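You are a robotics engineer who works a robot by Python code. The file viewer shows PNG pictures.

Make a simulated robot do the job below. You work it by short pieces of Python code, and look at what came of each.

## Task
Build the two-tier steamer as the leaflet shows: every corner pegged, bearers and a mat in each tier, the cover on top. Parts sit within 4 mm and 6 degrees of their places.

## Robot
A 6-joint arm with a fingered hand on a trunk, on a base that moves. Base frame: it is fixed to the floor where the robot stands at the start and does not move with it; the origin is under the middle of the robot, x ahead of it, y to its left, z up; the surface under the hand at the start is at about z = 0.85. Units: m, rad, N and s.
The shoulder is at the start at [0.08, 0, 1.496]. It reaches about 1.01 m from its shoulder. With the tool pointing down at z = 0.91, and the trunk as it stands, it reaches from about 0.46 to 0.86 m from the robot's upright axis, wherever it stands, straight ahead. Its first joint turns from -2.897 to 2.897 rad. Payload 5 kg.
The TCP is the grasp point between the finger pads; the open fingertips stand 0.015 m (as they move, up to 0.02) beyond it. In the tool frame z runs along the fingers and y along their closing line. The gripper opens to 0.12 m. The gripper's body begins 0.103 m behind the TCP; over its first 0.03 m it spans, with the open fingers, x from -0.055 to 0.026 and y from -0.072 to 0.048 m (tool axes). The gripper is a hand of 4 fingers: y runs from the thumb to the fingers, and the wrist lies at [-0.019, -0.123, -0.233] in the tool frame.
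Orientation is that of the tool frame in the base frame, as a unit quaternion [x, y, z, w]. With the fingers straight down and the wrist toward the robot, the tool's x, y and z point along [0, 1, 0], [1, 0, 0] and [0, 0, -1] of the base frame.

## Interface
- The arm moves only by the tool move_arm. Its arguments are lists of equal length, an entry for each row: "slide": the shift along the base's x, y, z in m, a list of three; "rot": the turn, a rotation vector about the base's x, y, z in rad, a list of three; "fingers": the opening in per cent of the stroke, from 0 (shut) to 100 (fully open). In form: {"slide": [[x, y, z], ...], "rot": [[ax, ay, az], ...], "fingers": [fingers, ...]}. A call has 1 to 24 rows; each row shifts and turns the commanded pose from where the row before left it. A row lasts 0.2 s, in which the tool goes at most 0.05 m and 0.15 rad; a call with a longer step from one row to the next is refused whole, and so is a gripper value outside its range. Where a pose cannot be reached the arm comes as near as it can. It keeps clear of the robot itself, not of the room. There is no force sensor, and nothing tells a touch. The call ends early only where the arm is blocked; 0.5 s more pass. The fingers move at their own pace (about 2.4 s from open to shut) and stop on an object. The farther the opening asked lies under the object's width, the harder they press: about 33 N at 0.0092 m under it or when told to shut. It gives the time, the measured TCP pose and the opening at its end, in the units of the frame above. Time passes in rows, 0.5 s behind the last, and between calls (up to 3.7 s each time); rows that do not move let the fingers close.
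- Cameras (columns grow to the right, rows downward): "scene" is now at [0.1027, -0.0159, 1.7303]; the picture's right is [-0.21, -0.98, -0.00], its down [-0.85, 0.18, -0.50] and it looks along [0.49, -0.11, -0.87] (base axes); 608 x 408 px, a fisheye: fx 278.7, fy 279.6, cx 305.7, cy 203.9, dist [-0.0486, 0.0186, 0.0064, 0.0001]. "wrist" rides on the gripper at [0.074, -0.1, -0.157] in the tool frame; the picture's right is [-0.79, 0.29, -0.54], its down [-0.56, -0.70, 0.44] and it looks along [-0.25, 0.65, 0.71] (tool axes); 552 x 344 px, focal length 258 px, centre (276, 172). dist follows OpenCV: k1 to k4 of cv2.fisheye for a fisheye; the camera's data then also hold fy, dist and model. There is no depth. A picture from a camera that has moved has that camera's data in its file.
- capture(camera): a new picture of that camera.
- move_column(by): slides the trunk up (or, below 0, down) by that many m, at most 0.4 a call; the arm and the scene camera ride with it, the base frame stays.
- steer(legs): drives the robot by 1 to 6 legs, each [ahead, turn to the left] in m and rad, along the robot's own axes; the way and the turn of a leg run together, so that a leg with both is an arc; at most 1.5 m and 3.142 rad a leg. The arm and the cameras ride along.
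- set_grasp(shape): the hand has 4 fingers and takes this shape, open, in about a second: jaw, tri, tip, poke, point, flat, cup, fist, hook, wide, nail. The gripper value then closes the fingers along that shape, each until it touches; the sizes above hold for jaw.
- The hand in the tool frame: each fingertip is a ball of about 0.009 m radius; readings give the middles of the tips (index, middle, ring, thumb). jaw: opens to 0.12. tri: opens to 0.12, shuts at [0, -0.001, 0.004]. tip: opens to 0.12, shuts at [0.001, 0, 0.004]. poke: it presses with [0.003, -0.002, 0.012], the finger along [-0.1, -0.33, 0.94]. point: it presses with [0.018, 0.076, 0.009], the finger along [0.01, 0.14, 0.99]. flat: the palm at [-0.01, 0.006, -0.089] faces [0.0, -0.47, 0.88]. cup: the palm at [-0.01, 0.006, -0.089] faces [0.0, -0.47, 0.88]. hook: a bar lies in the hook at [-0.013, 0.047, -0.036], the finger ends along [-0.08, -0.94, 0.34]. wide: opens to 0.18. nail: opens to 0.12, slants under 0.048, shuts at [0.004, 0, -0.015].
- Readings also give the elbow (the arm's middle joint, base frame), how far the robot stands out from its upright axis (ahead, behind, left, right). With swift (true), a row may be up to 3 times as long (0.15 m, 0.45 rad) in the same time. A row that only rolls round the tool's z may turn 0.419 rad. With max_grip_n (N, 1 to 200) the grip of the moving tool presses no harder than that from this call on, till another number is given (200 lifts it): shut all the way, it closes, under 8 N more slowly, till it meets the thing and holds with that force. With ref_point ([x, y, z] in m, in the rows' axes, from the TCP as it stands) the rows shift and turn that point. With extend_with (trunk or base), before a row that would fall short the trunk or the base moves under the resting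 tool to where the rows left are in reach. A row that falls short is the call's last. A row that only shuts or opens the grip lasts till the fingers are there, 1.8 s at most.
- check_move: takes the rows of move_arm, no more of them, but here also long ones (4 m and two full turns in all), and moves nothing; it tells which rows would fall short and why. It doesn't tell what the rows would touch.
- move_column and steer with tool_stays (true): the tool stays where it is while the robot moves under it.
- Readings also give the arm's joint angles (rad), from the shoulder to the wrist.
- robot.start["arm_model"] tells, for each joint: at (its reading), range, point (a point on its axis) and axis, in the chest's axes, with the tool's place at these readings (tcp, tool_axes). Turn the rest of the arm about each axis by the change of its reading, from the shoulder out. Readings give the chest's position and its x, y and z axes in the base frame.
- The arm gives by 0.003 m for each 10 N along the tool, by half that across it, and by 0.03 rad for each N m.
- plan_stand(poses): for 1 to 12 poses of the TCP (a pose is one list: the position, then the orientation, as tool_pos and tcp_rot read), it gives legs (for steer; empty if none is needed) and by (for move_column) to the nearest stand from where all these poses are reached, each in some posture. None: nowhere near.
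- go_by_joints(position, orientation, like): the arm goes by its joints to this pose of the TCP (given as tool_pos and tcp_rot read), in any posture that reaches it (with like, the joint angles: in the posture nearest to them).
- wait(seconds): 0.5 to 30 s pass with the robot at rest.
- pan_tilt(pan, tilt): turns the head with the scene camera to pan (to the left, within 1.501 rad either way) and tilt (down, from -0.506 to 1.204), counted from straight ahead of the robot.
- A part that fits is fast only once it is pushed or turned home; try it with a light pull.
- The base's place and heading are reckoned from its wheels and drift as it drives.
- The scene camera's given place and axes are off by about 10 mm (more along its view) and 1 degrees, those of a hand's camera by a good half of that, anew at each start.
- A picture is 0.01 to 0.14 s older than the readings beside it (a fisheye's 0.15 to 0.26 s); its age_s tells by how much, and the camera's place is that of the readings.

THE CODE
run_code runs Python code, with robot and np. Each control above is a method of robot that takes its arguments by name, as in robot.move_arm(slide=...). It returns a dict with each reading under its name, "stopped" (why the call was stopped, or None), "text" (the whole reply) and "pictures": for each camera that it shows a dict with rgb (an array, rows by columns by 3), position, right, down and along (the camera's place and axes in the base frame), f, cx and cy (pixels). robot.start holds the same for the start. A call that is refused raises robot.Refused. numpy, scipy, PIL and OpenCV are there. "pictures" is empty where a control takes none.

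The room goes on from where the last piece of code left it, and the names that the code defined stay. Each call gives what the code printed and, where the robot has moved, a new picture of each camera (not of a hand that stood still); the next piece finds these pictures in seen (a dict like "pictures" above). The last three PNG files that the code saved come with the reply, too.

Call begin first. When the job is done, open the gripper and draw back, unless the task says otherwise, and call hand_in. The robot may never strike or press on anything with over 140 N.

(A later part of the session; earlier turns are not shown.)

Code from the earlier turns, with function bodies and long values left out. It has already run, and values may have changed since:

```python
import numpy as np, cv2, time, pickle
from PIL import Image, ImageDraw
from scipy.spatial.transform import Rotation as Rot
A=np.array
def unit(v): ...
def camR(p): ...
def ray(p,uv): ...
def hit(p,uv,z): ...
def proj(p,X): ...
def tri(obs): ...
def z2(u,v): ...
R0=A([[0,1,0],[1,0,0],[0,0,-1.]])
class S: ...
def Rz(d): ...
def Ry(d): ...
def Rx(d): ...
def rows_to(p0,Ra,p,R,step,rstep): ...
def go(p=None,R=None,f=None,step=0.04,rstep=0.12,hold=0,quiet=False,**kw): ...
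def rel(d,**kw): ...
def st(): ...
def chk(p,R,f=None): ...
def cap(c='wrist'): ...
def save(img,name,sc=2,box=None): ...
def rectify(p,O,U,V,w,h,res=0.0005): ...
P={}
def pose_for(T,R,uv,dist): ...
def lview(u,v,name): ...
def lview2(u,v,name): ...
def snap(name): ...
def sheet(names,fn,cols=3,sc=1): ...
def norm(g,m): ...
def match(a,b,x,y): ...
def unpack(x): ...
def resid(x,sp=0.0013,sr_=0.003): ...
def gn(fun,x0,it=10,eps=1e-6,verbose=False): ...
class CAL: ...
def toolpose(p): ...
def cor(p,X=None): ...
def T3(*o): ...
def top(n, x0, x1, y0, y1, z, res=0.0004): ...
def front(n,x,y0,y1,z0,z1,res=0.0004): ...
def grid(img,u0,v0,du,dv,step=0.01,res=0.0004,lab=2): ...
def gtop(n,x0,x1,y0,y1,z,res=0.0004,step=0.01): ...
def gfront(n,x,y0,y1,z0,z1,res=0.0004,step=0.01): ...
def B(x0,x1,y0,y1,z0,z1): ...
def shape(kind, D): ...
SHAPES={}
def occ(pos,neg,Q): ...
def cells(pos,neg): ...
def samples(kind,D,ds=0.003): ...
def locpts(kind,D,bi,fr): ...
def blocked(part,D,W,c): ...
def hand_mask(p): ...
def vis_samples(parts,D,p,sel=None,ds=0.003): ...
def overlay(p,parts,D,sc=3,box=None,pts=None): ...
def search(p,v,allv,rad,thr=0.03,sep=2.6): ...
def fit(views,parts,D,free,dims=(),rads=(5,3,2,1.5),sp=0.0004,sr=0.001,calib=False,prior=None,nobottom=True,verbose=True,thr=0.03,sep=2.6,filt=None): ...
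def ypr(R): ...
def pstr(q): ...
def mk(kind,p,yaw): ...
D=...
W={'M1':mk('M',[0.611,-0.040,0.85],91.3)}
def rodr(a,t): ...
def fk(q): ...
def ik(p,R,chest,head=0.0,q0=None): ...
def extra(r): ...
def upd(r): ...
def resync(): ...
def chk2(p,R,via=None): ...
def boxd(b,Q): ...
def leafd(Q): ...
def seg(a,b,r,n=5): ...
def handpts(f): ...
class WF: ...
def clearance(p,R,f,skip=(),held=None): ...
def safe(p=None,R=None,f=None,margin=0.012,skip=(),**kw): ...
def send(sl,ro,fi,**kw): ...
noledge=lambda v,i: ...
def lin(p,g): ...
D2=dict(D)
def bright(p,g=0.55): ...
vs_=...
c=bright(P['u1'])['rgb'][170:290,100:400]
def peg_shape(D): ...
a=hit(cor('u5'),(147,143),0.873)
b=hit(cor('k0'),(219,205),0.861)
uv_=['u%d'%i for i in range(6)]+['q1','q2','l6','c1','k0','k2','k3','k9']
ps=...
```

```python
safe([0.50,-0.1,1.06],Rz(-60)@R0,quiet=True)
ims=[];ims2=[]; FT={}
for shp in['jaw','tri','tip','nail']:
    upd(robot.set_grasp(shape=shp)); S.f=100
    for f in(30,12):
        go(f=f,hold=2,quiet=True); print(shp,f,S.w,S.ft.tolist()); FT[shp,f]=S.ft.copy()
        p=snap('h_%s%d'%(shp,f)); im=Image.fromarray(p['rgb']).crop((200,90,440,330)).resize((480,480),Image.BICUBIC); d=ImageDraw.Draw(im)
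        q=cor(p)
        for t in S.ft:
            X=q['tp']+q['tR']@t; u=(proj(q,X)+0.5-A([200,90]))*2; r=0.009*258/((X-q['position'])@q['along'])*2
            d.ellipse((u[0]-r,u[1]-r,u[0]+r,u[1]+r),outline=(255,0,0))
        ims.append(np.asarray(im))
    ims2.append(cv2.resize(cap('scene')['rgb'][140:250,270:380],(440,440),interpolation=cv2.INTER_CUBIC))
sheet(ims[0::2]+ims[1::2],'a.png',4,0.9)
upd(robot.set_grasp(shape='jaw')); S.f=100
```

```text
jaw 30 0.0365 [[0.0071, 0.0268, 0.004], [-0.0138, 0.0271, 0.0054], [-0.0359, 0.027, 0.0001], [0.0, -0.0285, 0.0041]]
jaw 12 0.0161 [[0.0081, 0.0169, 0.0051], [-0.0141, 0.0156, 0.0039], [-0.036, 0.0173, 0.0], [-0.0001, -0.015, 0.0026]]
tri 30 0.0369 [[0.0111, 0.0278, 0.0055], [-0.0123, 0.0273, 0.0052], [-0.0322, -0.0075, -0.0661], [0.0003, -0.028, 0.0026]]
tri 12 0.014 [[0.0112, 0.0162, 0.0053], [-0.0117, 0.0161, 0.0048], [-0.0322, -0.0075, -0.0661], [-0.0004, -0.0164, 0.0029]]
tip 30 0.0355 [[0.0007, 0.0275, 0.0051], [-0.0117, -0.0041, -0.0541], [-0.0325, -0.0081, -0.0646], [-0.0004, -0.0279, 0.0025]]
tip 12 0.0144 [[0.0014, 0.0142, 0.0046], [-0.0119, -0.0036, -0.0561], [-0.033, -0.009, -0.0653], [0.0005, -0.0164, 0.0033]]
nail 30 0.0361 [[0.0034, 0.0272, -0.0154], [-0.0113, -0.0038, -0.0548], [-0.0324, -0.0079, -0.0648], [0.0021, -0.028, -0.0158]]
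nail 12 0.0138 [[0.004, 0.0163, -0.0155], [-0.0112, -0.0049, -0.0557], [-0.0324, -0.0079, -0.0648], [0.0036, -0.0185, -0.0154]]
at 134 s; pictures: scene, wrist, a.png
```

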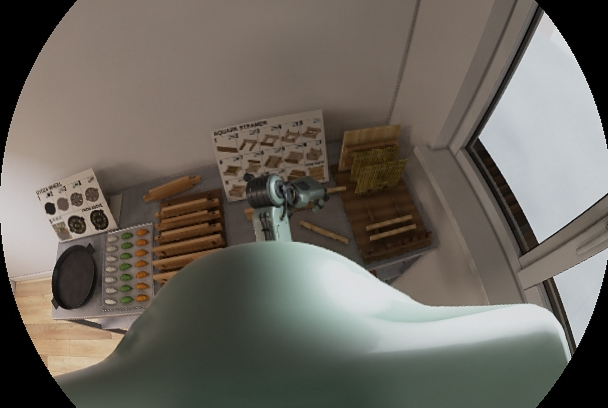

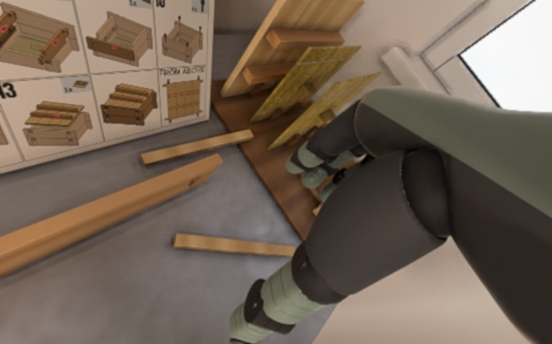

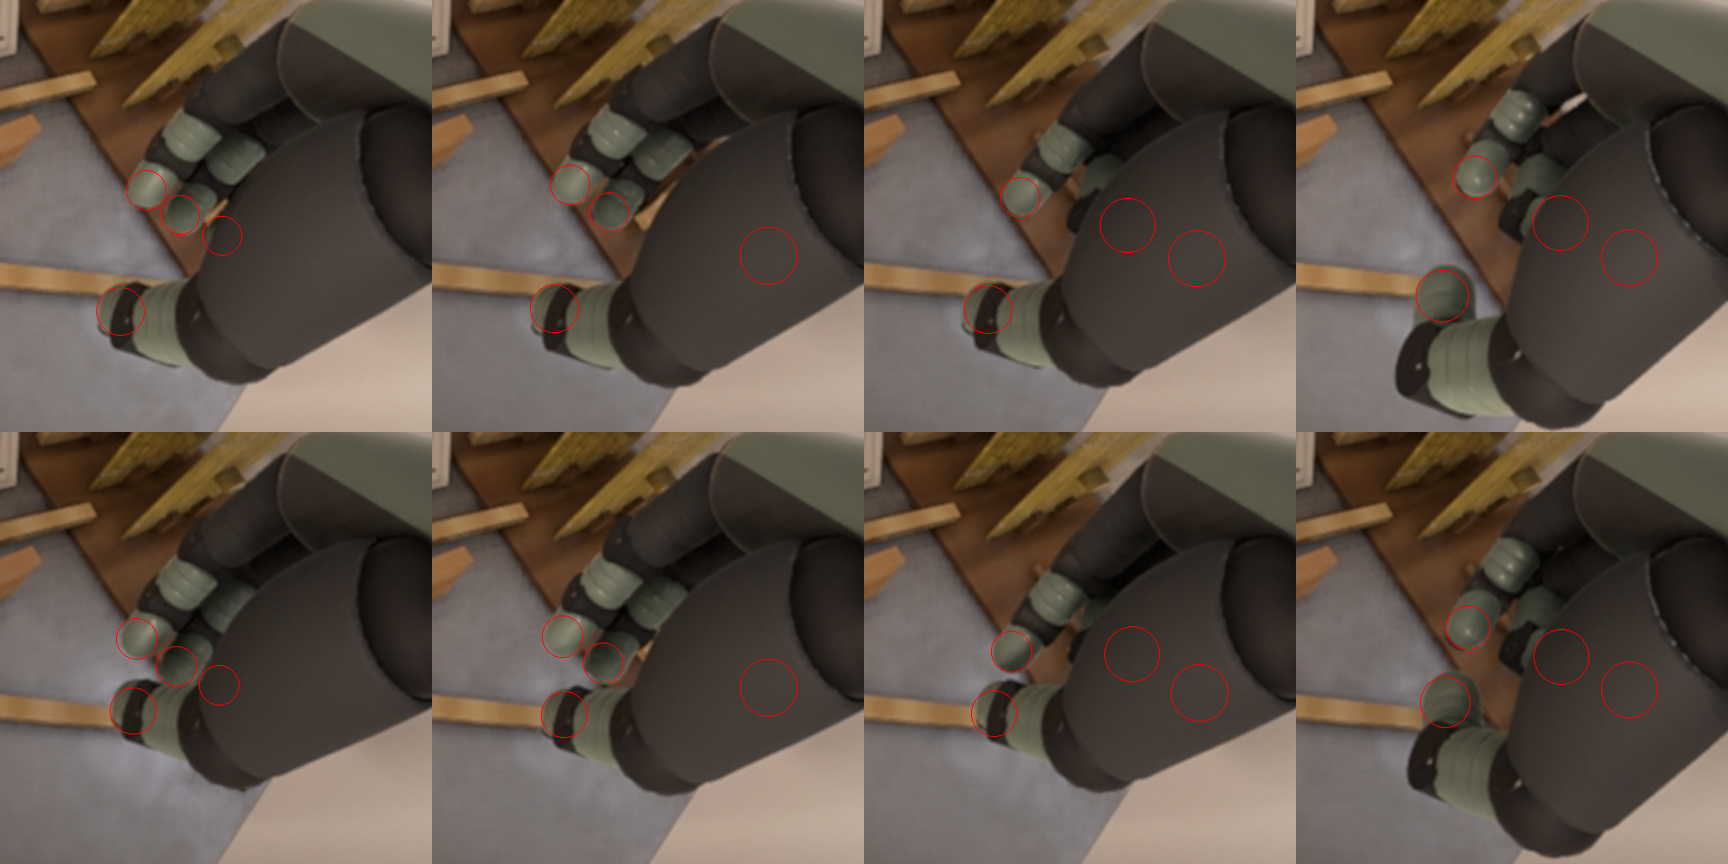

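```python
for i in range(8): W['P%d'%i]=mk('P',[0.3670+0.00084*i,-0.3068-0.034*i,0.861],91.42)
W['strip']['p']=A([0.3699,-0.4258,0.861]); SHAPES['strip']=lambda D:([B(-0.136,0.136,-0.014,0.014,0,D['sH'])],[])
D.update(BL=0.194,Bw=0.016,Bh=0.011)
def tproj(Q):
    Rc=CAL.MR@Rot.from_rotvec(CAL.X[3:]).as_matrix(); c=CAL.MP+CAL.MR@CAL.X[:3]; v=(A(Q)-c)@Rc
    return A([276+258*v[0]/v[2],172+258*v[1]/v[2]]),258/v[2]
def make_mask(ft,shape_):
    m=np.zeros((344,552),np.uint8)
    def circ(Q,r):
        u,s=tproj(Q); a=np.linspace(0,6.28,16); return u+(r*s+3)*np.stack([np.cos(a),np.sin(a)],1)
    def hull(*a): cv2.fillConvexPoly(m,cv2.convexHull(np.vstack(a).astype(np.int32)),1)
    cv2.fillPoly(m,[A([[352,95],[375,83],[410,83],[552,108],[552,344],[512,344],[445,245],[352,150]],np.int32)],1)
    ft=A(ft)
    hull(circ(ft[0],0.0095),circ(ft[0]+[0,0.012,-0.028],0.0115),[[357,92],[370,160]])
    for k in(1,2): hull(circ(ft[k],0.0095),circ(ft[k]+[0,0.012,-0.028],0.011),[[370,130],[380,200]])
    ex=A([0,-0.012,0.008]) if shape_=='nail' else A([0,0,0])
    hull(circ(ft[3],0.0095),circ(ft[3]+[0,-0.01,-0.02]+ex,0.0105),circ(ft[3]+[0,-0.014,-0.045]+ex,0.011))
    hull(circ(ft[3]+[0,-0.012,-0.045]+ex,0.0125),circ(ft[3]*[1,0.6,1]+[0,-0.02,-0.07],0.021),[[370,155],[447,243],[410,145]])
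    return m>0
def snap(name):
    p=dict(cap()); p['cp']=S.cp.copy(); p['cR']=S.cR.copy(); p['mp']=A(S.r['tool_pos'],float); p['mR']=Rot.from_quat(S.r['tcp_rot']).as_matrix(); p['j']=S.r['joint angles']; p['chest']=S.r['chest position']
    p['ft']=S.ft.copy(); p['hm']=make_mask(S.ft,S.r['shape']); p['W']=(WF.R.copy(),WF.t.copy()); p['w']=S.w; P[name]=p; return p
def shp(name): upd(robot.set_grasp(shape=name)); S.f=100
TILT=Rot.from_rotvec([np.radians(-3),0,0]).as_matrix()
def Rt(yaw): return Rz(yaw)@R0@TILT
print(Rt(0)@A([0,0.016,0.005]),Rt(0)@A([0,-0.016,0.003]))
ims=[]
for k in ['jaw30','tri12','tip12','nail30']:
    a=P['h_'+k]['rgb'].copy(); m=make_mask(FT[k[:-2],int(k[-2:])],k[:-2]); a[cv2.morphologyEx(m.astype(np.uint8),cv2.MORPH_GRADIENT,np.ones((2,2)))>0]=(255,0,0); ims.append(a)
sheet(ims,'a.png',2,1)
shp('tri')
b=W['B1']; yawB=ypr(b['R'])[0]-90
safe([b['p'][0],b['p'][1],0.97],Rt(yawB),f=30,hold=3); snap('b0')
safe([b['p'][0],b['p'][1],0.90],Rt(yawB),hold=2); snap('b1')
ps=fit(['b0','b1','u0','c1'],W,D,{'B1':'xyzr'},nobottom=False)
save(overlay(ps[1],W,D,2.5),'b.png',1)
```

```text
[ 0.0162  0.     -0.0042] [-0.0158  0.     -0.0038]
t 138.7 p [ 0.4931 -0.171   0.9701] err mm [0.9 1.8 0.1] rot err deg [ 0.16  0.04 -0.41] w 0.0375
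t 139.7 p [ 0.4923 -0.1715  0.8983] err mm [ 0.1  1.3 -1.7] rot err deg [ 0.01  0.09 -0.41] w 0.0359
fit: n 521 med|e| 0.18 px inl 0.97
   B1 p [ 492.6 -172.6  851.5] ypr [53.28  0.    0.  ] sd [0.3 0.3 0.7] [0.   0.   0.11] n 521
at 140 s; pictures: scene, wrist, a.png, b.png
```

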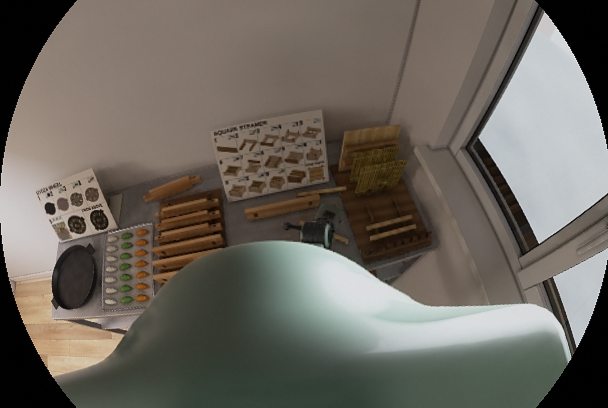

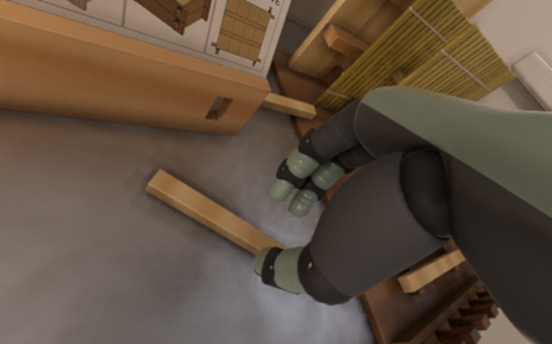

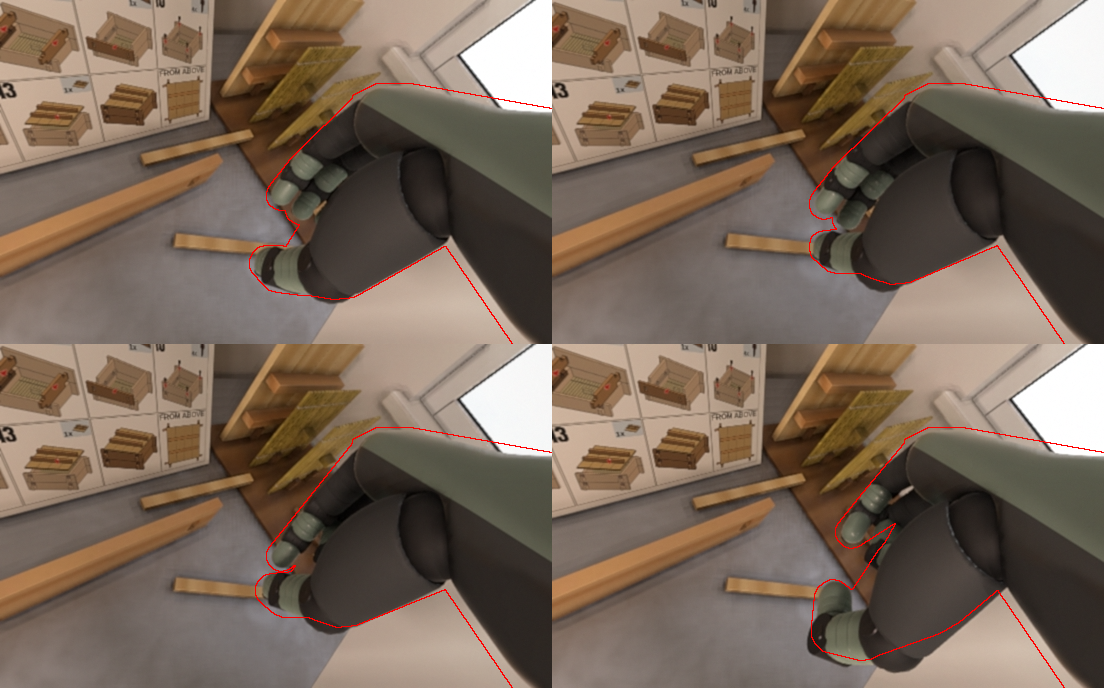

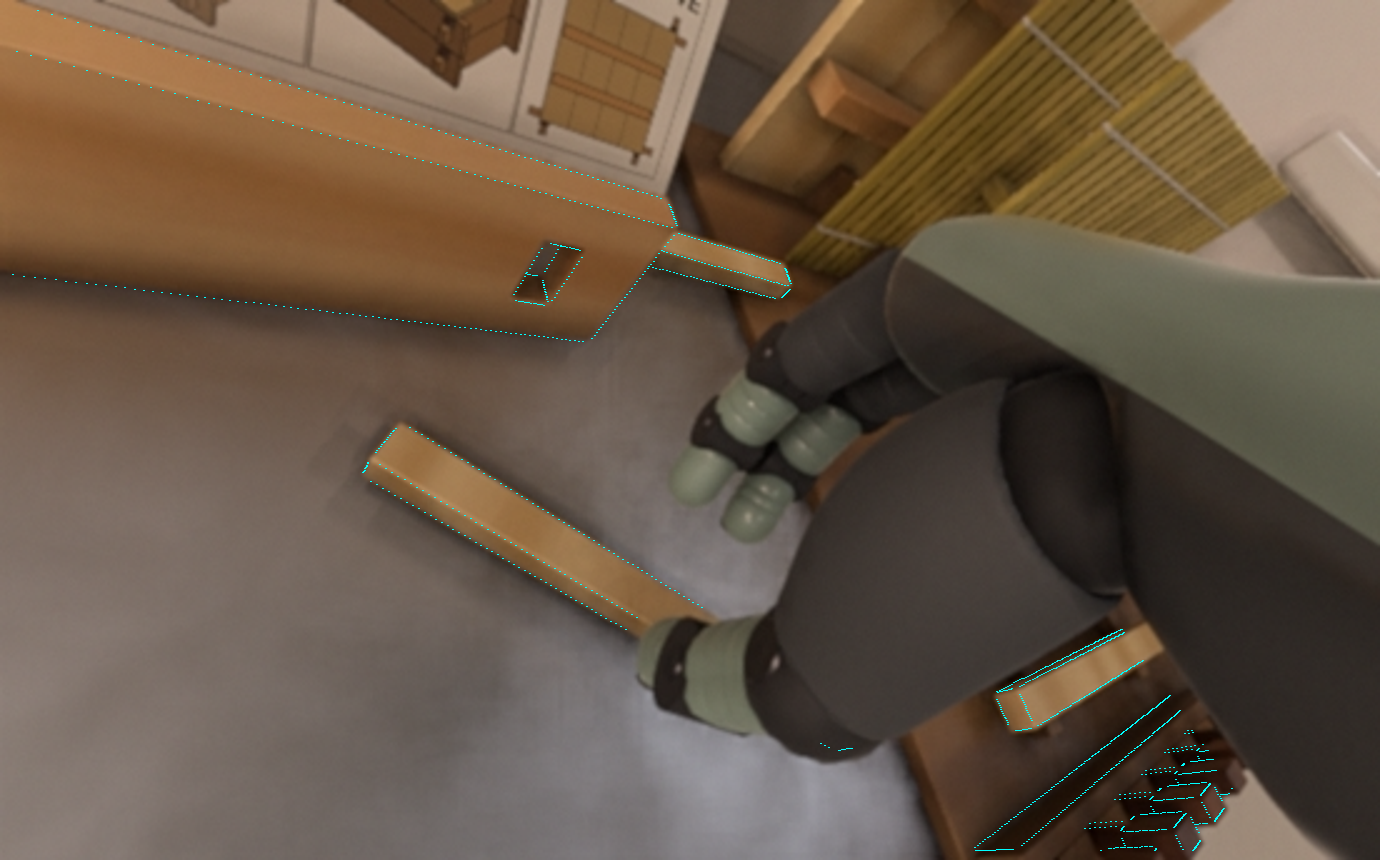

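```python
import inspect
def make_mask(ft,shape_):
    m=np.zeros((344,552),np.uint8)
    def circ(Q,r):
        u,s=tproj(Q); a=np.linspace(0,6.28,16); return u+(r*s+3)*np.stack([np.cos(a),np.sin(a)],1)
    def hull(*a): cv2.fillConvexPoly(m,cv2.convexHull(np.vstack(a).astype(np.int32)),1)
    cv2.fillPoly(m,[A([[352,95],[375,83],[410,83],[552,106],[552,344],[508,344],[443,247],[352,150]],np.int32)],1)
    ft=A(ft)
    hull(circ(ft[0],0.0095),circ(ft[0]+[0,0.014,-0.028],0.0125),[[357,92],[370,160]])
    for k in(1,2): hull(circ(ft[k],0.0095),circ(ft[k]+[0,0.012,-0.028],0.011),[[370,130],[380,200]])
    ex=A([0,-0.016,0.008]) if shape_=='nail' else A([0,0,0])
    hull(circ(ft[3],0.0095),circ(ft[3]+[0,-0.012,-0.02]+ex,0.0105),circ(ft[3]+[0,-0.018,-0.045]+ex,0.012))
    hull(circ(ft[3]+[0,-0.018,-0.045]+ex,0.0135),circ(ft[3]*[1,0.6,1]+[0,-0.026,-0.07],0.022),circ(ft[3]*[1,0.6,1]+[0,-0.02,-0.07],0.021),[[370,155],[447,243],[410,145]])
    return m>0
def tips(): return S.p+S.ft@S.R.T
b=W['B1']
go([b['p'][0],b['p'][1],0.875],f=24,step=0.015)
go([b['p'][0],b['p'][1],0.8648],step=0.005,hold=1); print(tips()[[0,1,3]])
go(f=0,max_grip_n=8,hold=2); print(S.ft[[0,1,3]]); snap('b2')
rel([0,0,0.03],step=0.008,hold=1); print(S.ft[[0,1,3]]); snap('b3')
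sheet(['b2','b3'],'a.png',2,1.5)
```

```text
t 140.6 p [ 0.4932 -0.1714  0.8736] err mm [ 0.6  1.2 -1.4] rot err deg [ 0.01  0.09 -0.41] w 0.0278
t 141.5 p [ 0.4926 -0.1715  0.8664] err mm [-0.   1.1  1.6] rot err deg [ 0.27  0.09 -0.3 ] w 0.0282
[[ 0.5173 -0.1767  0.8623]
 [ 0.5052 -0.1945  0.8623]
 [ 0.4737 -0.1571  0.8621]]
t 143.2 p [ 0.4927 -0.1714  0.8665] err mm [0.1 1.2 1.7] rot err deg [ 0.27  0.09 -0.56] w 0.0087
[[ 0.0117  0.0109  0.0047]
 [-0.0109  0.0129  0.0044]
 [-0.0004 -0.0178  0.0041]]
t 144.4 p [ 0.4925 -0.1726  0.8948] err mm [-0.1  0.  -0. ] rot err deg [ 0.01  0.09 -0.41] w 0.0087
[[ 0.0125  0.0108  0.006 ]
 [-0.0109  0.0129  0.0044]
 [-0.0012 -0.0185  0.0045]]
at 144 s; pictures: scene, wrist, a.png
```

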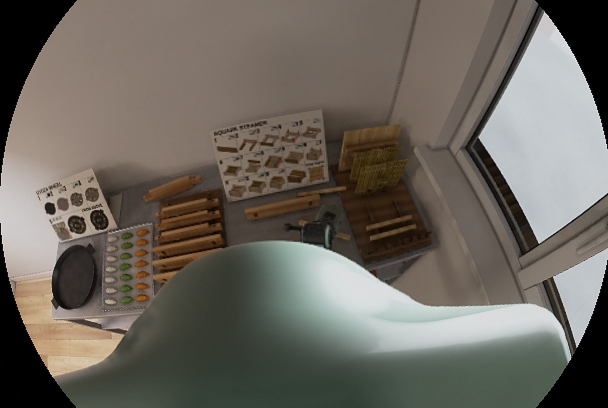

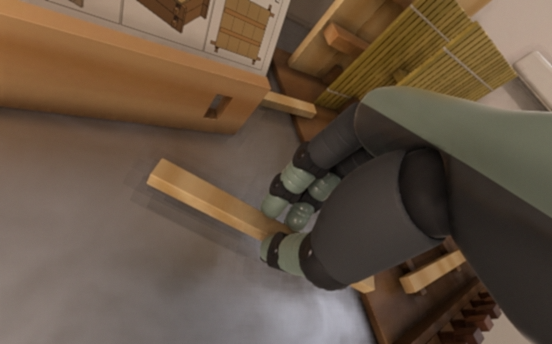

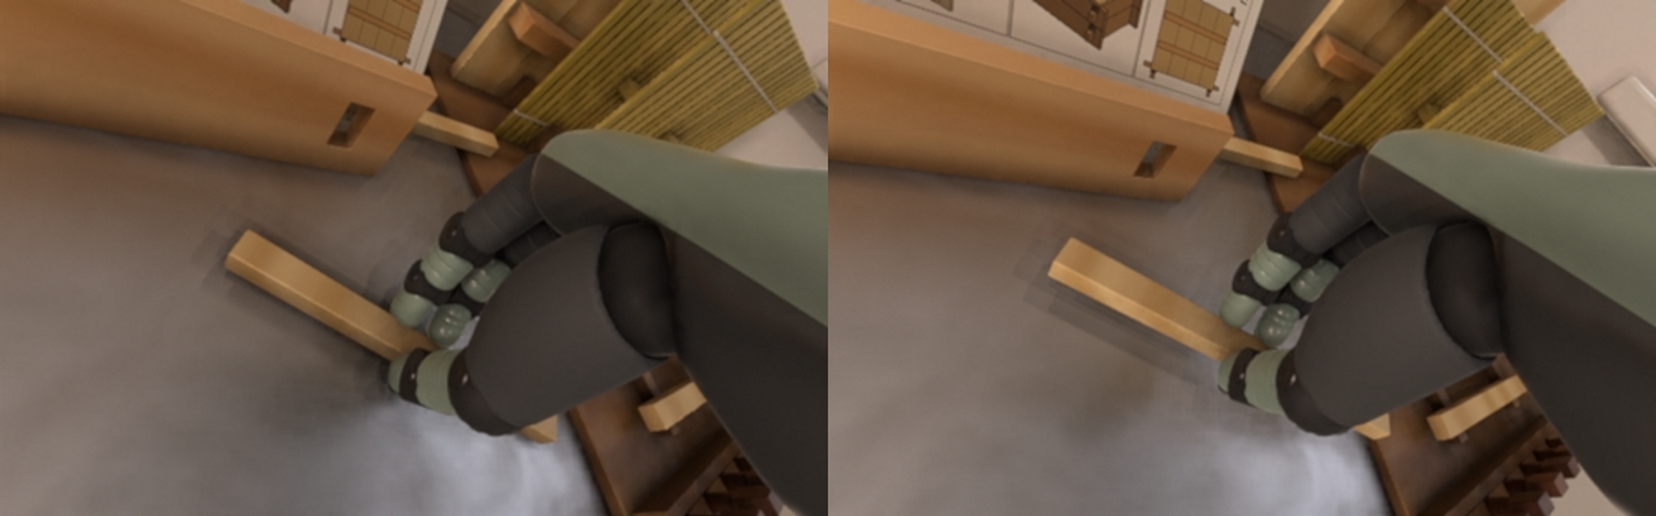

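```python
hand_src=r'''
IH={}
def attach(n,view):
    q=cor(view); IH[n]=(q['tR'].T@(W[n]['p']-q['tp']),q['tR'].T@W[n]['R'])
def ride(n,view=None):
    if view is None: tp,tR=S.cp,S.cR
    else: q=cor(view); tp,tR=q['tp'],q['tR']
    W[n]['p']=tp+tR@IH[n][0]; W[n]['R']=tR@IH[n][1]
def inhand(n,view,rads=(6,4,2,1.5),prior=(0.004,0.05),**kw):
    ride(n,view); kw.setdefault('nobottom',False); ps=fit([view],W,D,{n:'all'},rads=rads,sp=1e-6,sr=1e-6,prior={n:prior},**kw); attach(n,view)
    print('   in hand',np.round(IH[n][0]*1000,1),np.round(ypr(R0@IH[n][1]),2)); return ps[0]
def tool_for(n,p,R):
    tR=R@IH[n][1].T; return A(p)-tR@IH[n][0],tR
def heldpts(n):
    pos,_=shape(W[n]['kind'],D); Q=[]
    for b in pos:
        g=[np.linspace(b[0,k],b[1,k],max(2,int((b[1,k]-b[0,k])/0.03)+1)) for k in range(3)]
        Q+=list(np.stack(np.meshgrid(*g),-1).reshape(-1,3))
    Q=A(Q)@IH[n][1].T+IH[n][0]; return np.c_[Q,np.zeros(len(Q))]
'''
exec(hand_src); open('hand.py','w').write(hand_src)
attach('B1','b2'); q=inhand('B1','b3')
save(overlay(q,W,D,4,(130,130,400,320)),'a.png',1)
S.held=heldpts('B1')
rel([0,0,0.05],quiet=True)
tp,tR=tool_for('B1',[0.508,-0.4242,0.8731],Rz(91.42))
print(tp,ypr(tR@R0.T))
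S.f=0
safe(tp+[0,0,0.06],tR,step=0.03,rstep=0.08,hold=2); snap('b4'); q=inhand('B1','b4')
save(overlay(q,W,D,3),'b.png',1)
```

```text
fit: n 38 med|e| 0.36 px inl 0.66
   B1 p [ 489.8 -172.5  878.6] ypr [52.91 -1.4  -0.57] sd [1.2 0.6 2.2] [1.66 1.99 0.95] n 38
   in hand [-1.7 -3.6 16.2] [89.94 -1.38  2.37]
[ 0.5109 -0.422   0.8894] [ 1.4778 -2.3661 -1.3845]
t 148.0 p [ 0.5124 -0.4218  0.9493] err mm [ 1.5  0.2 -0.1] rot err deg [ 0.22  0.12 -0.15] w 0.0096
fit: n 89 med|e| 0.09 px inl 0.98
   B1 p [ 510.3 -422.8  934.7] ypr [93.95  1.93  0.88] sd [0.6 0.2 0.9] [0.67 1.43 0.43] n 89
   in hand [-1.4 -3.5 13.6] [92.65  0.62  3.03]
at 148 s; pictures: scene, wrist, a.png, b.png
```

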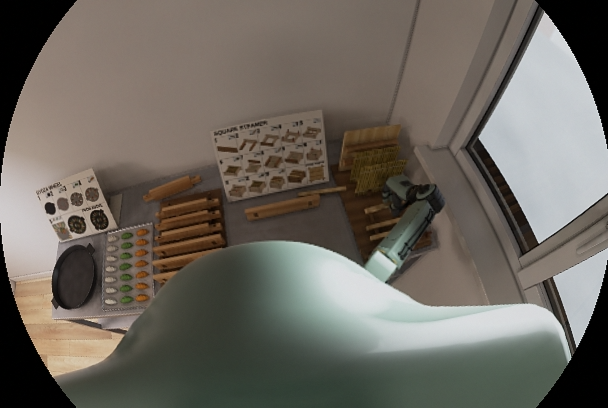

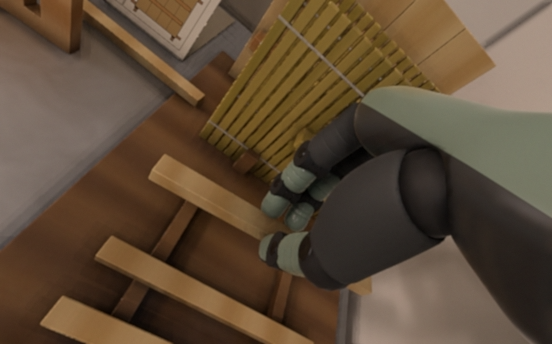

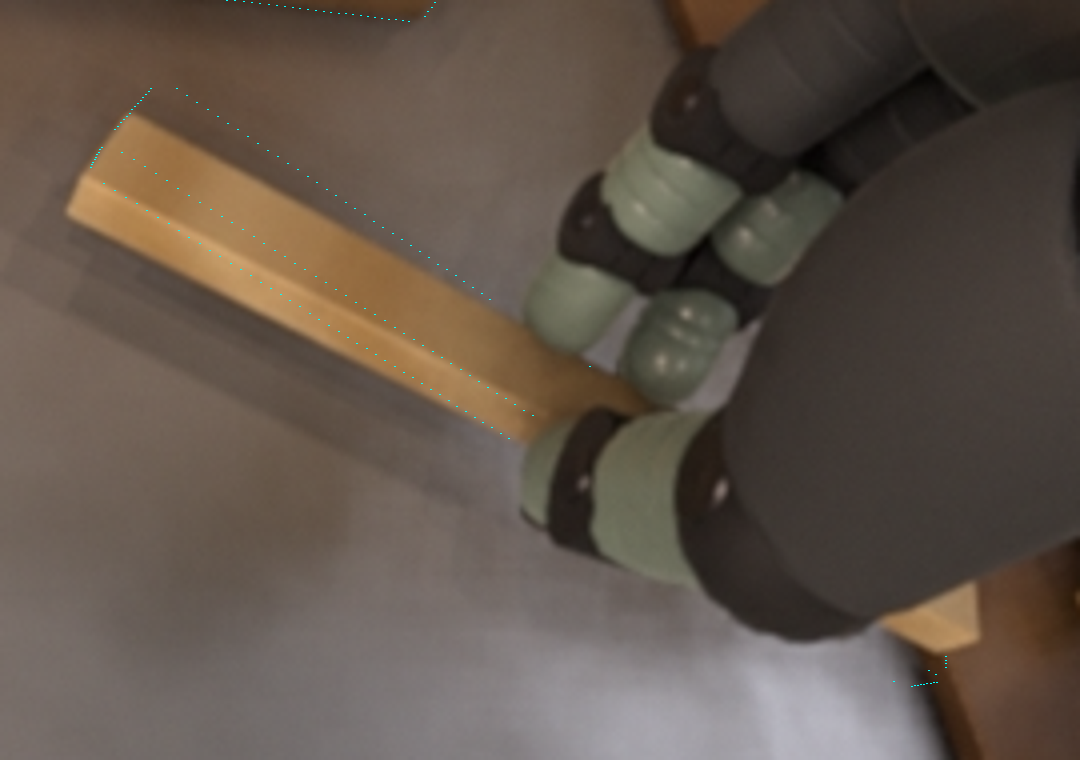

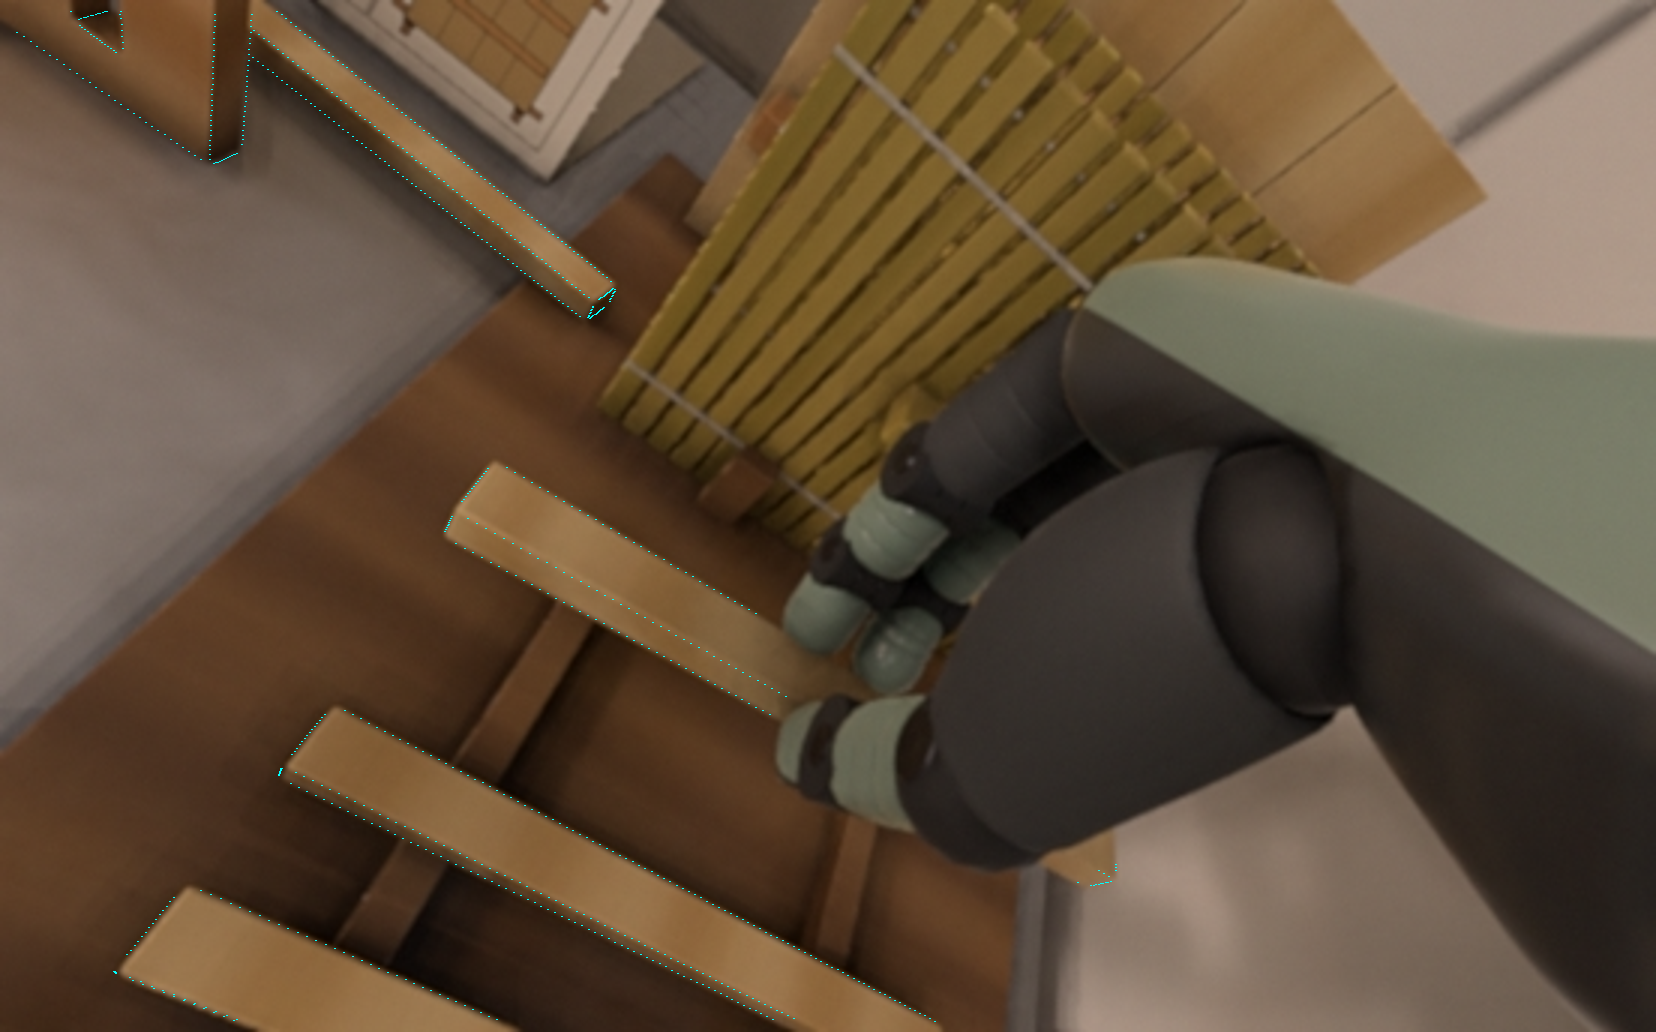

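```python
tp,tR=tool_for('B1',[0.508,-0.4242,0.8731],Rz(91.42))
go(tp+[0,0,0.012],tR,step=0.015,rstep=0.05)
go(tp+[0,0,-0.0005],step=0.004,hold=2); snap('b5'); q=inhand('B1','b5',rads=(3,2,1.5))
W['B1']['R']=Rz(ypr(W['B1']['R'])[0]); W['B1']['p'][2]=0.8731
for i,f in enumerate([10,15,22]):
    go(f=f,hold=1,quiet=True); print(f,S.w,S.ft[[0,1,3],1]); snap('b6_%d'%i); fit(['b6_%d'%i],W,D,{'B1':'xyr'},rads=(3,2,1.5),sp=1e-6,sr=1e-6,nobottom=False)
S.held=None; del IH['B1']
rel([0,0,0.06],step=0.015,hold=1); snap('b7'); ps=fit(['b7'],W,D,{'B1':'xyr','B3':'','B4':''},nobottom=False)
```

```text
t 149.2 p [ 0.5121 -0.4222  0.8974] err mm [ 1.3  0.8 -1.5] rot err deg [-0.08  0.09  0.08] w 0.0096
t 150.4 p [ 0.513  -0.4238  0.8859] err mm [ 2.2 -0.8 -0.5] rot err deg [-0.08  0.09  0.08] w 0.0097
fit: n 100 med|e| 0.08 px inl 1.00
   B1 p [ 508.9 -424.7  873.3] ypr [91.57 -0.34 -0.09] sd [0.6 0.2 0.9] [0.66 1.04 0.42] n 100
   in hand [-1.4 -3.8 12.8] [92.75  0.28  2.86]
10 0.0114 [ 0.0126  0.0141 -0.0192]
fit: n 100 med|e| 0.14 px inl 0.99
   B1 p [ 508.8 -424.6  873.1] ypr [91.19  0.    0.  ] sd [0.1 0.1 0. ] [0.   0.   0.11] n 100
15 0.0166 [ 0.0175  0.017  -0.0194]
fit: n 97 med|e| 0.12 px inl 1.00
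   B1 p [ 510.9 -424.9  873.1] ypr [91.3  0.   0. ] sd [0.1 0.1 0. ] [0.   0.   0.11] n 97
22 0.0241 [ 0.0216  0.0222 -0.0233]
fit: n 104 med|e| 0.14 px inl 1.00
   B1 p [ 511.2 -424.8  873.1] ypr [91.26  0.    0.  ] sd [0.2 0.1 0. ] [0.   0.   0.23] n 104
t 154.4 p [ 0.5095 -0.4251  0.9462] err mm [-1.3 -2.1 -0.2] rot err deg [-0.08  0.09  0.08] w 0.0242
fit: n 344 med|e| 0.12 px inl 0.97
   B1 p [ 510.4 -423.9  873.1] ypr [91.18  0.    0.  ] sd [0.2 0.2 0. ] [0.   0.   0.21] n 125
   B3 p [ 422.6 -426.4  873.2] ypr [91.47  0.    0.  ] sd [0. 0. 0.] [0. 0. 0.] n 37
   B4 p [ 464.5 -425.3  873.1] ypr [91.53  0.    0.  ] sd [0. 0. 0.] [0. 0. 0.] n 182
at 154 s; pictures: scene, wrist
```

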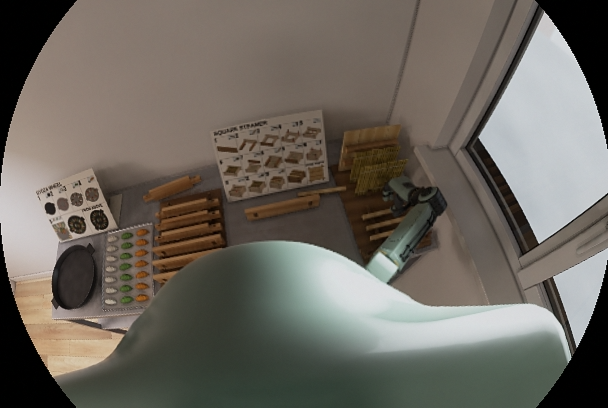

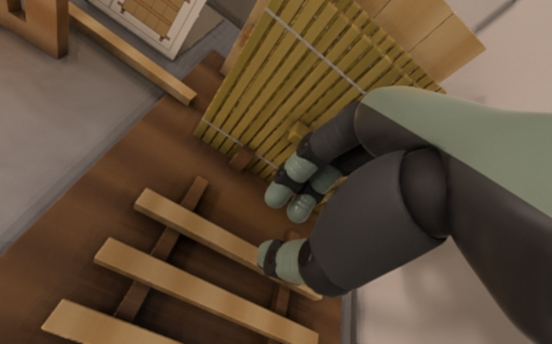

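```python
hand2=r'''
def score_pose(n,p,dP,dR):
    pass
def coarse(n,view,sp=0.003,sr=0.035,N=1500,seed=0):
    p=cor(view); vs=[v for v in vis_samples(W,D,p) if v['n']==n][0]
    g=cv2.GaussianBlur(p['rgb'].astype(np.float32),(0,0),1.2); br=g.sum(2,keepdims=True)/3+30
    gx=cv2.Sobel(g,cv2.CV_32F,1,0)/br; gy=cv2.Sobel(g,cv2.CV_32F,0,1)/br; nn=np.stack([-vs['t'][:,1],vs['t'][:,0]],1)
    c=W[n]['p'] if n not in IH else p['tp']; rng=np.random.default_rng(seed)
    def sc(X):
        Q=np.einsum('nij,kj->nki',Rot.from_rotvec(X[:,3:]).as_matrix(),vs['W']-c)+c+X[:,None,:3]; uv=proj(p,Q)
        u=np.clip(uv[...,0].round().astype(int),0,551); v=np.clip(uv[...,1].round().astype(int),0,343)
        e=np.linalg.norm(gx[v,u]*nn[None,:,:1]+gy[v,u]*nn[None,:,1:],axis=2)
        return np.sqrt(np.minimum(e,1.2)).mean(1)-0.004*((X/sg0)**2).sum(1)
    sg0=A([sp]*3+[sr]*3); X=rng.normal(size=(N,6))*sg0; X[0]=0; s=sc(X)
    for it in range(6):
        top=X[np.argsort(-s)[:25]]; X=np.vstack([top,np.repeat(top,20,0)+rng.normal(size=(500,6))*sg0*0.3*0.7**it]); s=sc(X)
    x=X[s.argmax()]; dR=Rot.from_rotvec(x[3:]).as_matrix(); W[n]['p']=dR@(W[n]['p']-c)+c+x[:3]; W[n]['R']=dR@W[n]['R']
def inhand(n,view,rads=(3,2,1.5),prior=(0.004,0.05),crs=True,**kw):
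    ride(n,view); kw.setdefault('nobottom',False)
    if crs: coarse(n,view,*(crs if isinstance(crs,tuple) else ()))
    ps=fit([view],W,D,{n:'all'},rads=rads,sp=1e-6,sr=1e-6,prior={n:prior},**kw); attach(n,view)
    print('   in hand',np.round(IH[n][0]*1000,1),np.round(ypr(R0@IH[n][1]),2)); return ps[0]
'''
exec(hand2); open('hand2.py','w').write(hand2)
safe([0.48,-0.30,1.03],Rt(0),quiet=True,max_grip_n=12)
safe([0.55,0.30,1.03],Rt(1.42),f=21,quiet=True)
t=W['Ta']; Rg=Rt(1.42)
pg=t['p']+[0,0,0.07-0.015+0.004]+Rz(1.42)@A([0.001,0,0])
safe(pg+[0,0,0.045],Rg,hold=2); snap('a0')
ps=fit(['a0'],W,D,{'Ta':'xyr','Tb':'xyr','M4':'xyr'},rads=(3,2,1.5))
save(overlay(ps[0],W,D,2.5),'a.png',1)
print(tips()[[0,1,3]])
```

```text
t 160.7 p [0.5743 0.3356 0.9644] err mm [ 1.1 -1.3 -1. ] rot err deg [-0.12  0.32  0.04] w 0.0238
fit: n 763 med|e| 0.22 px inl 0.87
   Ta p [571.4 337.  861.4] ypr [91.39  0.    0.  ] sd [0.5 0.5 0. ] [0.   0.   0.07] n 407
   Tb p [625.4 338.4 861.4] ypr [91.29  0.    0.  ] sd [0.6 0.5 0. ] [0.   0.   0.22] n 173
   M4 p [517.  335.6 861.5] ypr [91.35  0.    0.  ] sd [0.5 0.5 0. ] [0.  0.  0.1] n 183
[[0.595  0.3488 0.9596]
 [0.597  0.3252 0.9598]
 [0.5512 0.335  0.9596]]
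at 161 s; pictures: scene, wrist, a.png
```

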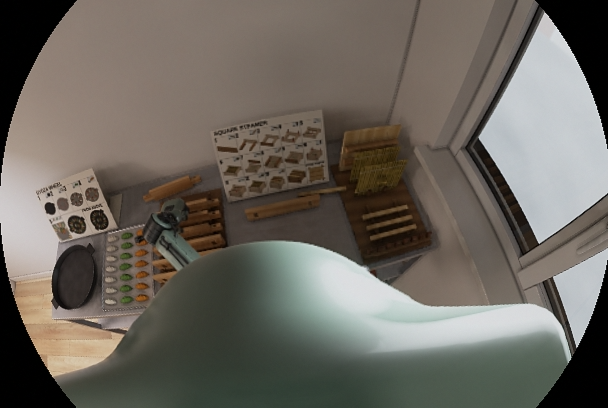

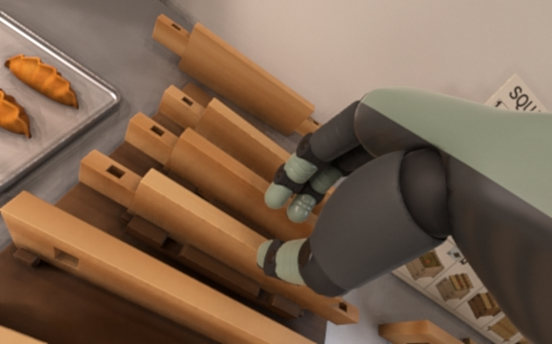

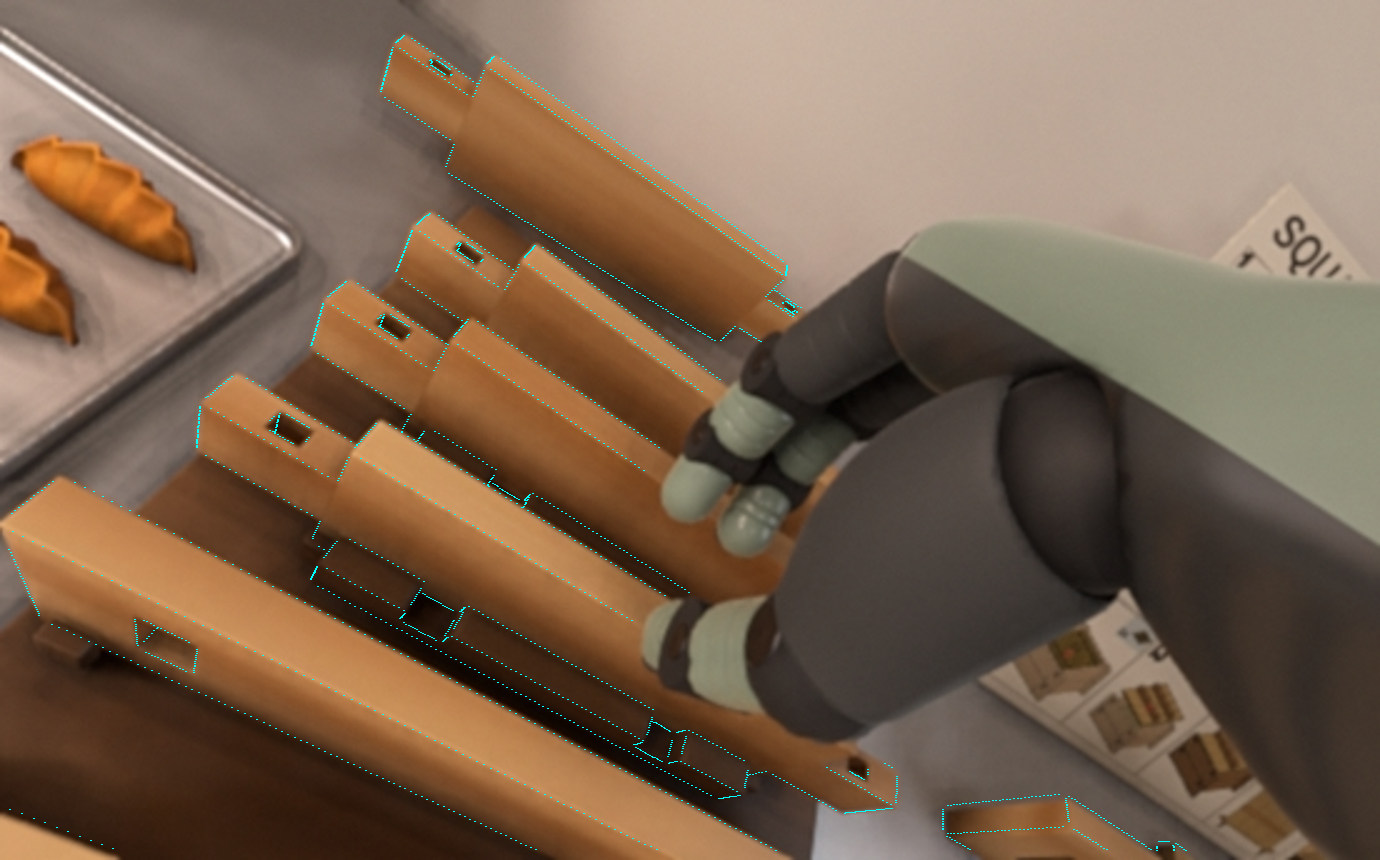

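```python
go(pg,step=0.012,hold=1); snap('a1')
go(f=0,max_grip_n=12,hold=2); print(S.ft[[0,1,3]]); snap('a2'); attach('Ta','a2'); inhand('Ta','a2')
rel([0,0,0.02],step=0.006,hold=1); snap('a3'); inhand('Ta','a3')
rel([0,0,0.08],step=0.02,hold=2); snap('a4'); q=inhand('Ta','a4'); print(S.ft[[0,1,3]])
save(overlay(q,W,D,3,(0,60,460,344)),'a.png',1)
```

```text
t 161.8 p [0.5748 0.3377 0.919 ] err mm [ 1.6  0.8 -1.4] rot err deg [-0.12  0.16  0.04] w 0.0238
t 163.3 p [0.5749 0.3378 0.9186] err mm [ 1.7  0.9 -1.8] rot err deg [0.04 0.16 0.12] w 0.0096
[[ 0.0111  0.0122  0.0049]
 [-0.0115  0.0119  0.0035]
 [ 0.0003 -0.0158  0.0029]]
fit: n 400 med|e| 0.17 px inl 0.90
   Ta p [573.5 336.7 862. ] ypr [91.47  0.08  0.03] sd [0.1 0.1 0.2] [0.1  0.19 0.06] n 400
   in hand [-0.6 -4.4 56.4] [89.99  0.12  2.87]
t 164.5 p [0.5729 0.3363 0.9394] err mm [-0.3 -0.6 -1. ] rot err deg [0.2  0.17 0.04] w 0.0083
fit: n 419 med|e| 0.18 px inl 0.95
   Ta p [572.1 334.7 882.1] ypr [92.96  0.73 -0.84] sd [0.1 0.1 0.2] [0.1  0.18 0.06] n 419
   in hand [-1.5 -3.5 56.9] [91.54  0.76  1.99]
t 166.0 p [0.5746 0.3361 1.0224] err mm [ 1.4 -0.8  2. ] rot err deg [-0.04  0.08  0.2 ] w 0.0083
fit: n 414 med|e| 0.23 px inl 0.79
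   Ta p [573.8 334.3 965.2] ypr [93.11  0.87 -0.79] sd [0.1 0.1 0.2] [0.12 0.18 0.07] n 414
   in hand [-1.5 -3.4 57.1] [91.65  0.83  2.09]
[[ 0.0111  0.0122  0.0049]
 [-0.0118  0.0126  0.004 ]
 [-0.0014 -0.0157  0.0036]]
at 166 s; pictures: scene, wrist, a.png
```

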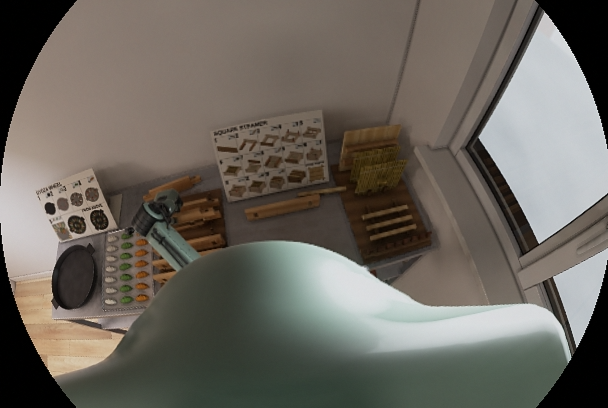

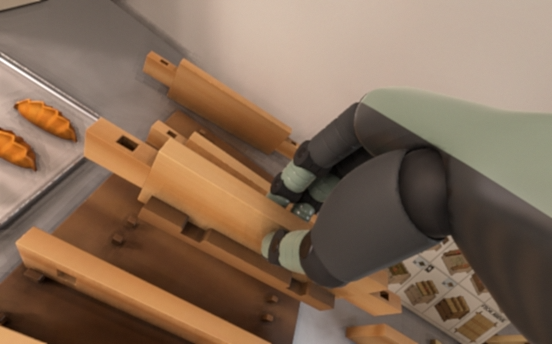

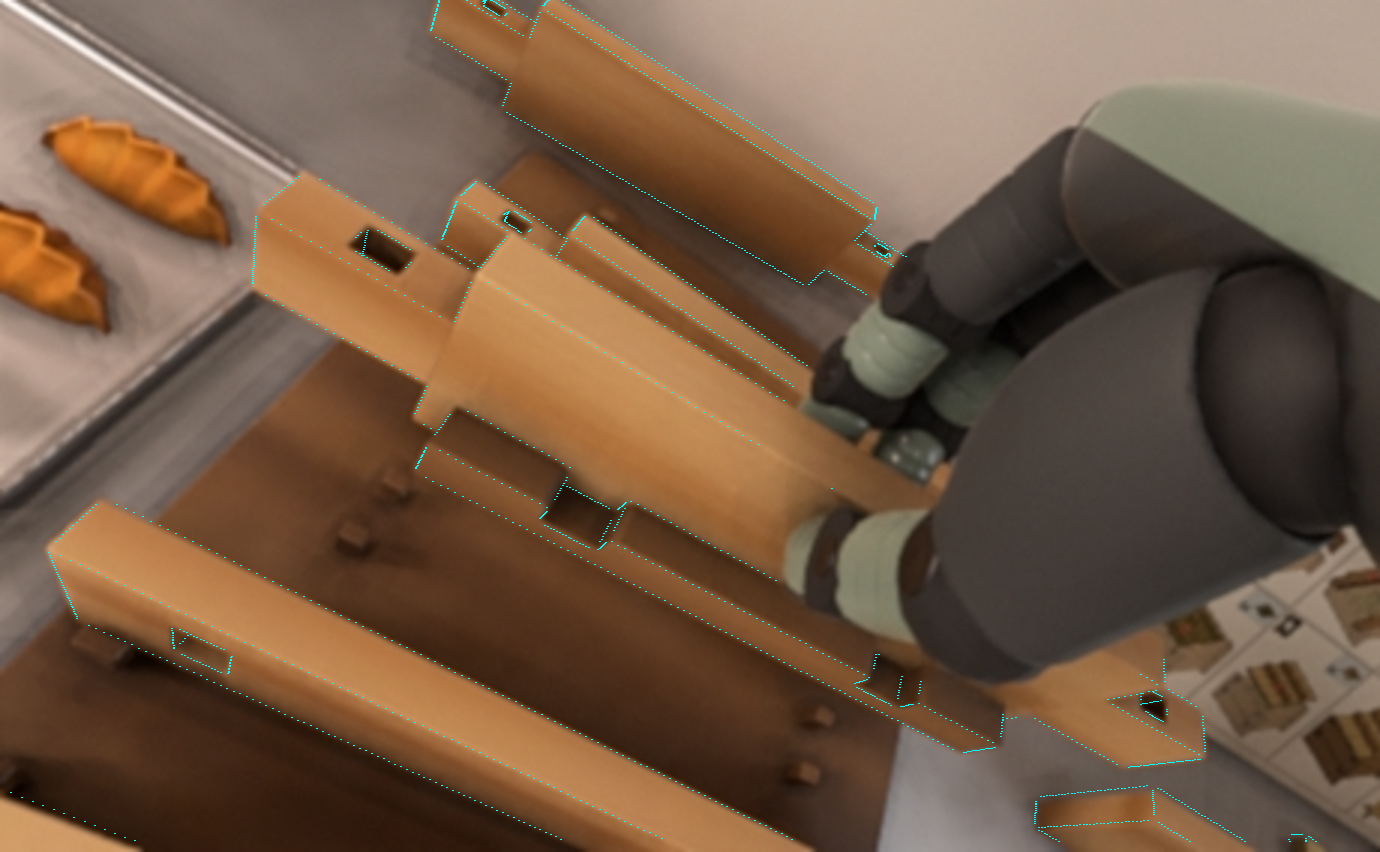

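```python
S.held=heldpts('Ta')
def Tgoal(M,side,back=0.0,up=0.0,lat=0.0):
    # side +1 left, -1 right; returns pose of the tenon board with its local +x toward the back board if right, ledge inward
    m=W[M]; y=ypr(m['R'])[0]; Rm=Rz(y)
    return m['p']+Rm@A([side*0.105+lat,0.105+back,up]),Rz(y-90 if side<0 else y+90)
gp,gR=Tgoal('M1',-1,0.042+0.015,0.010)
tp,tR=tool_for('Ta',gp,gR); print(tp,ypr(tR@R0.T))
safe([0.52,0.15,1.03],Rt(-20),step=0.03,rstep=0.08,quiet=True)
safe([tp[0],tp[1],1.02],tR,step=0.03,rstep=0.08,hold=2); snap('a5'); inhand('Ta','a5')
tp,tR=tool_for('Ta',gp,gR)
safe(tp,tR,step=0.02,hold=2,margin=0.005); snap('a6'); q=inhand('Ta','a6')
ps=fit(['a5','a6'][1:],W,D,{'M1':'xyr'},rads=(3,2,1.5),sp=1e-6,sr=1e-6)
save(overlay(q,W,D,3,(0,0,460,344)),'a.png',1)
```

```text
[ 0.4517 -0.1525  0.9183] [-90.2028  -2.0676   0.8945]
t 172.1 p [ 0.4522 -0.1517  1.0193] err mm [ 0.5  0.8 -0.7] rot err deg [ 0.12  0.08 -0.39] w 0.0083
fit: n 436 med|e| 0.23 px inl 0.84
   Ta p [ 452.9 -150.   962.5] ypr [ 2.3  -0.77  0.51] sd [0.1 0.1 0.2] [0.17 0.1  0.06] n 436
   in hand [-1.  -3.5 57.1] [92.86  0.01  2.52]
t 173.8 p [ 0.4504 -0.1522  0.918 ] err mm [-1.5 -0.  -0.3] rot err deg [ 0.12 -0.02 -0.2 ] w 0.0082
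fit: n 446 med|e| 0.24 px inl 0.81
   Ta p [ 449.6 -151.6  860.5] ypr [0.66 0.19 0.79] sd [0.1 0.1 0.2] [0.18 0.11 0.06] n 446
   in hand [-1.  -3.9 57.4] [92.28  0.28  3.27]
fit: n 86 med|e| 0.32 px inl 0.71
   M1 p [610.3 -42.4 851. ] ypr [91.64  0.    0.  ] sd [0.5 0.1 0. ] [0.   0.   0.28] n 86
at 174 s; pictures: scene, wrist, a.png
```

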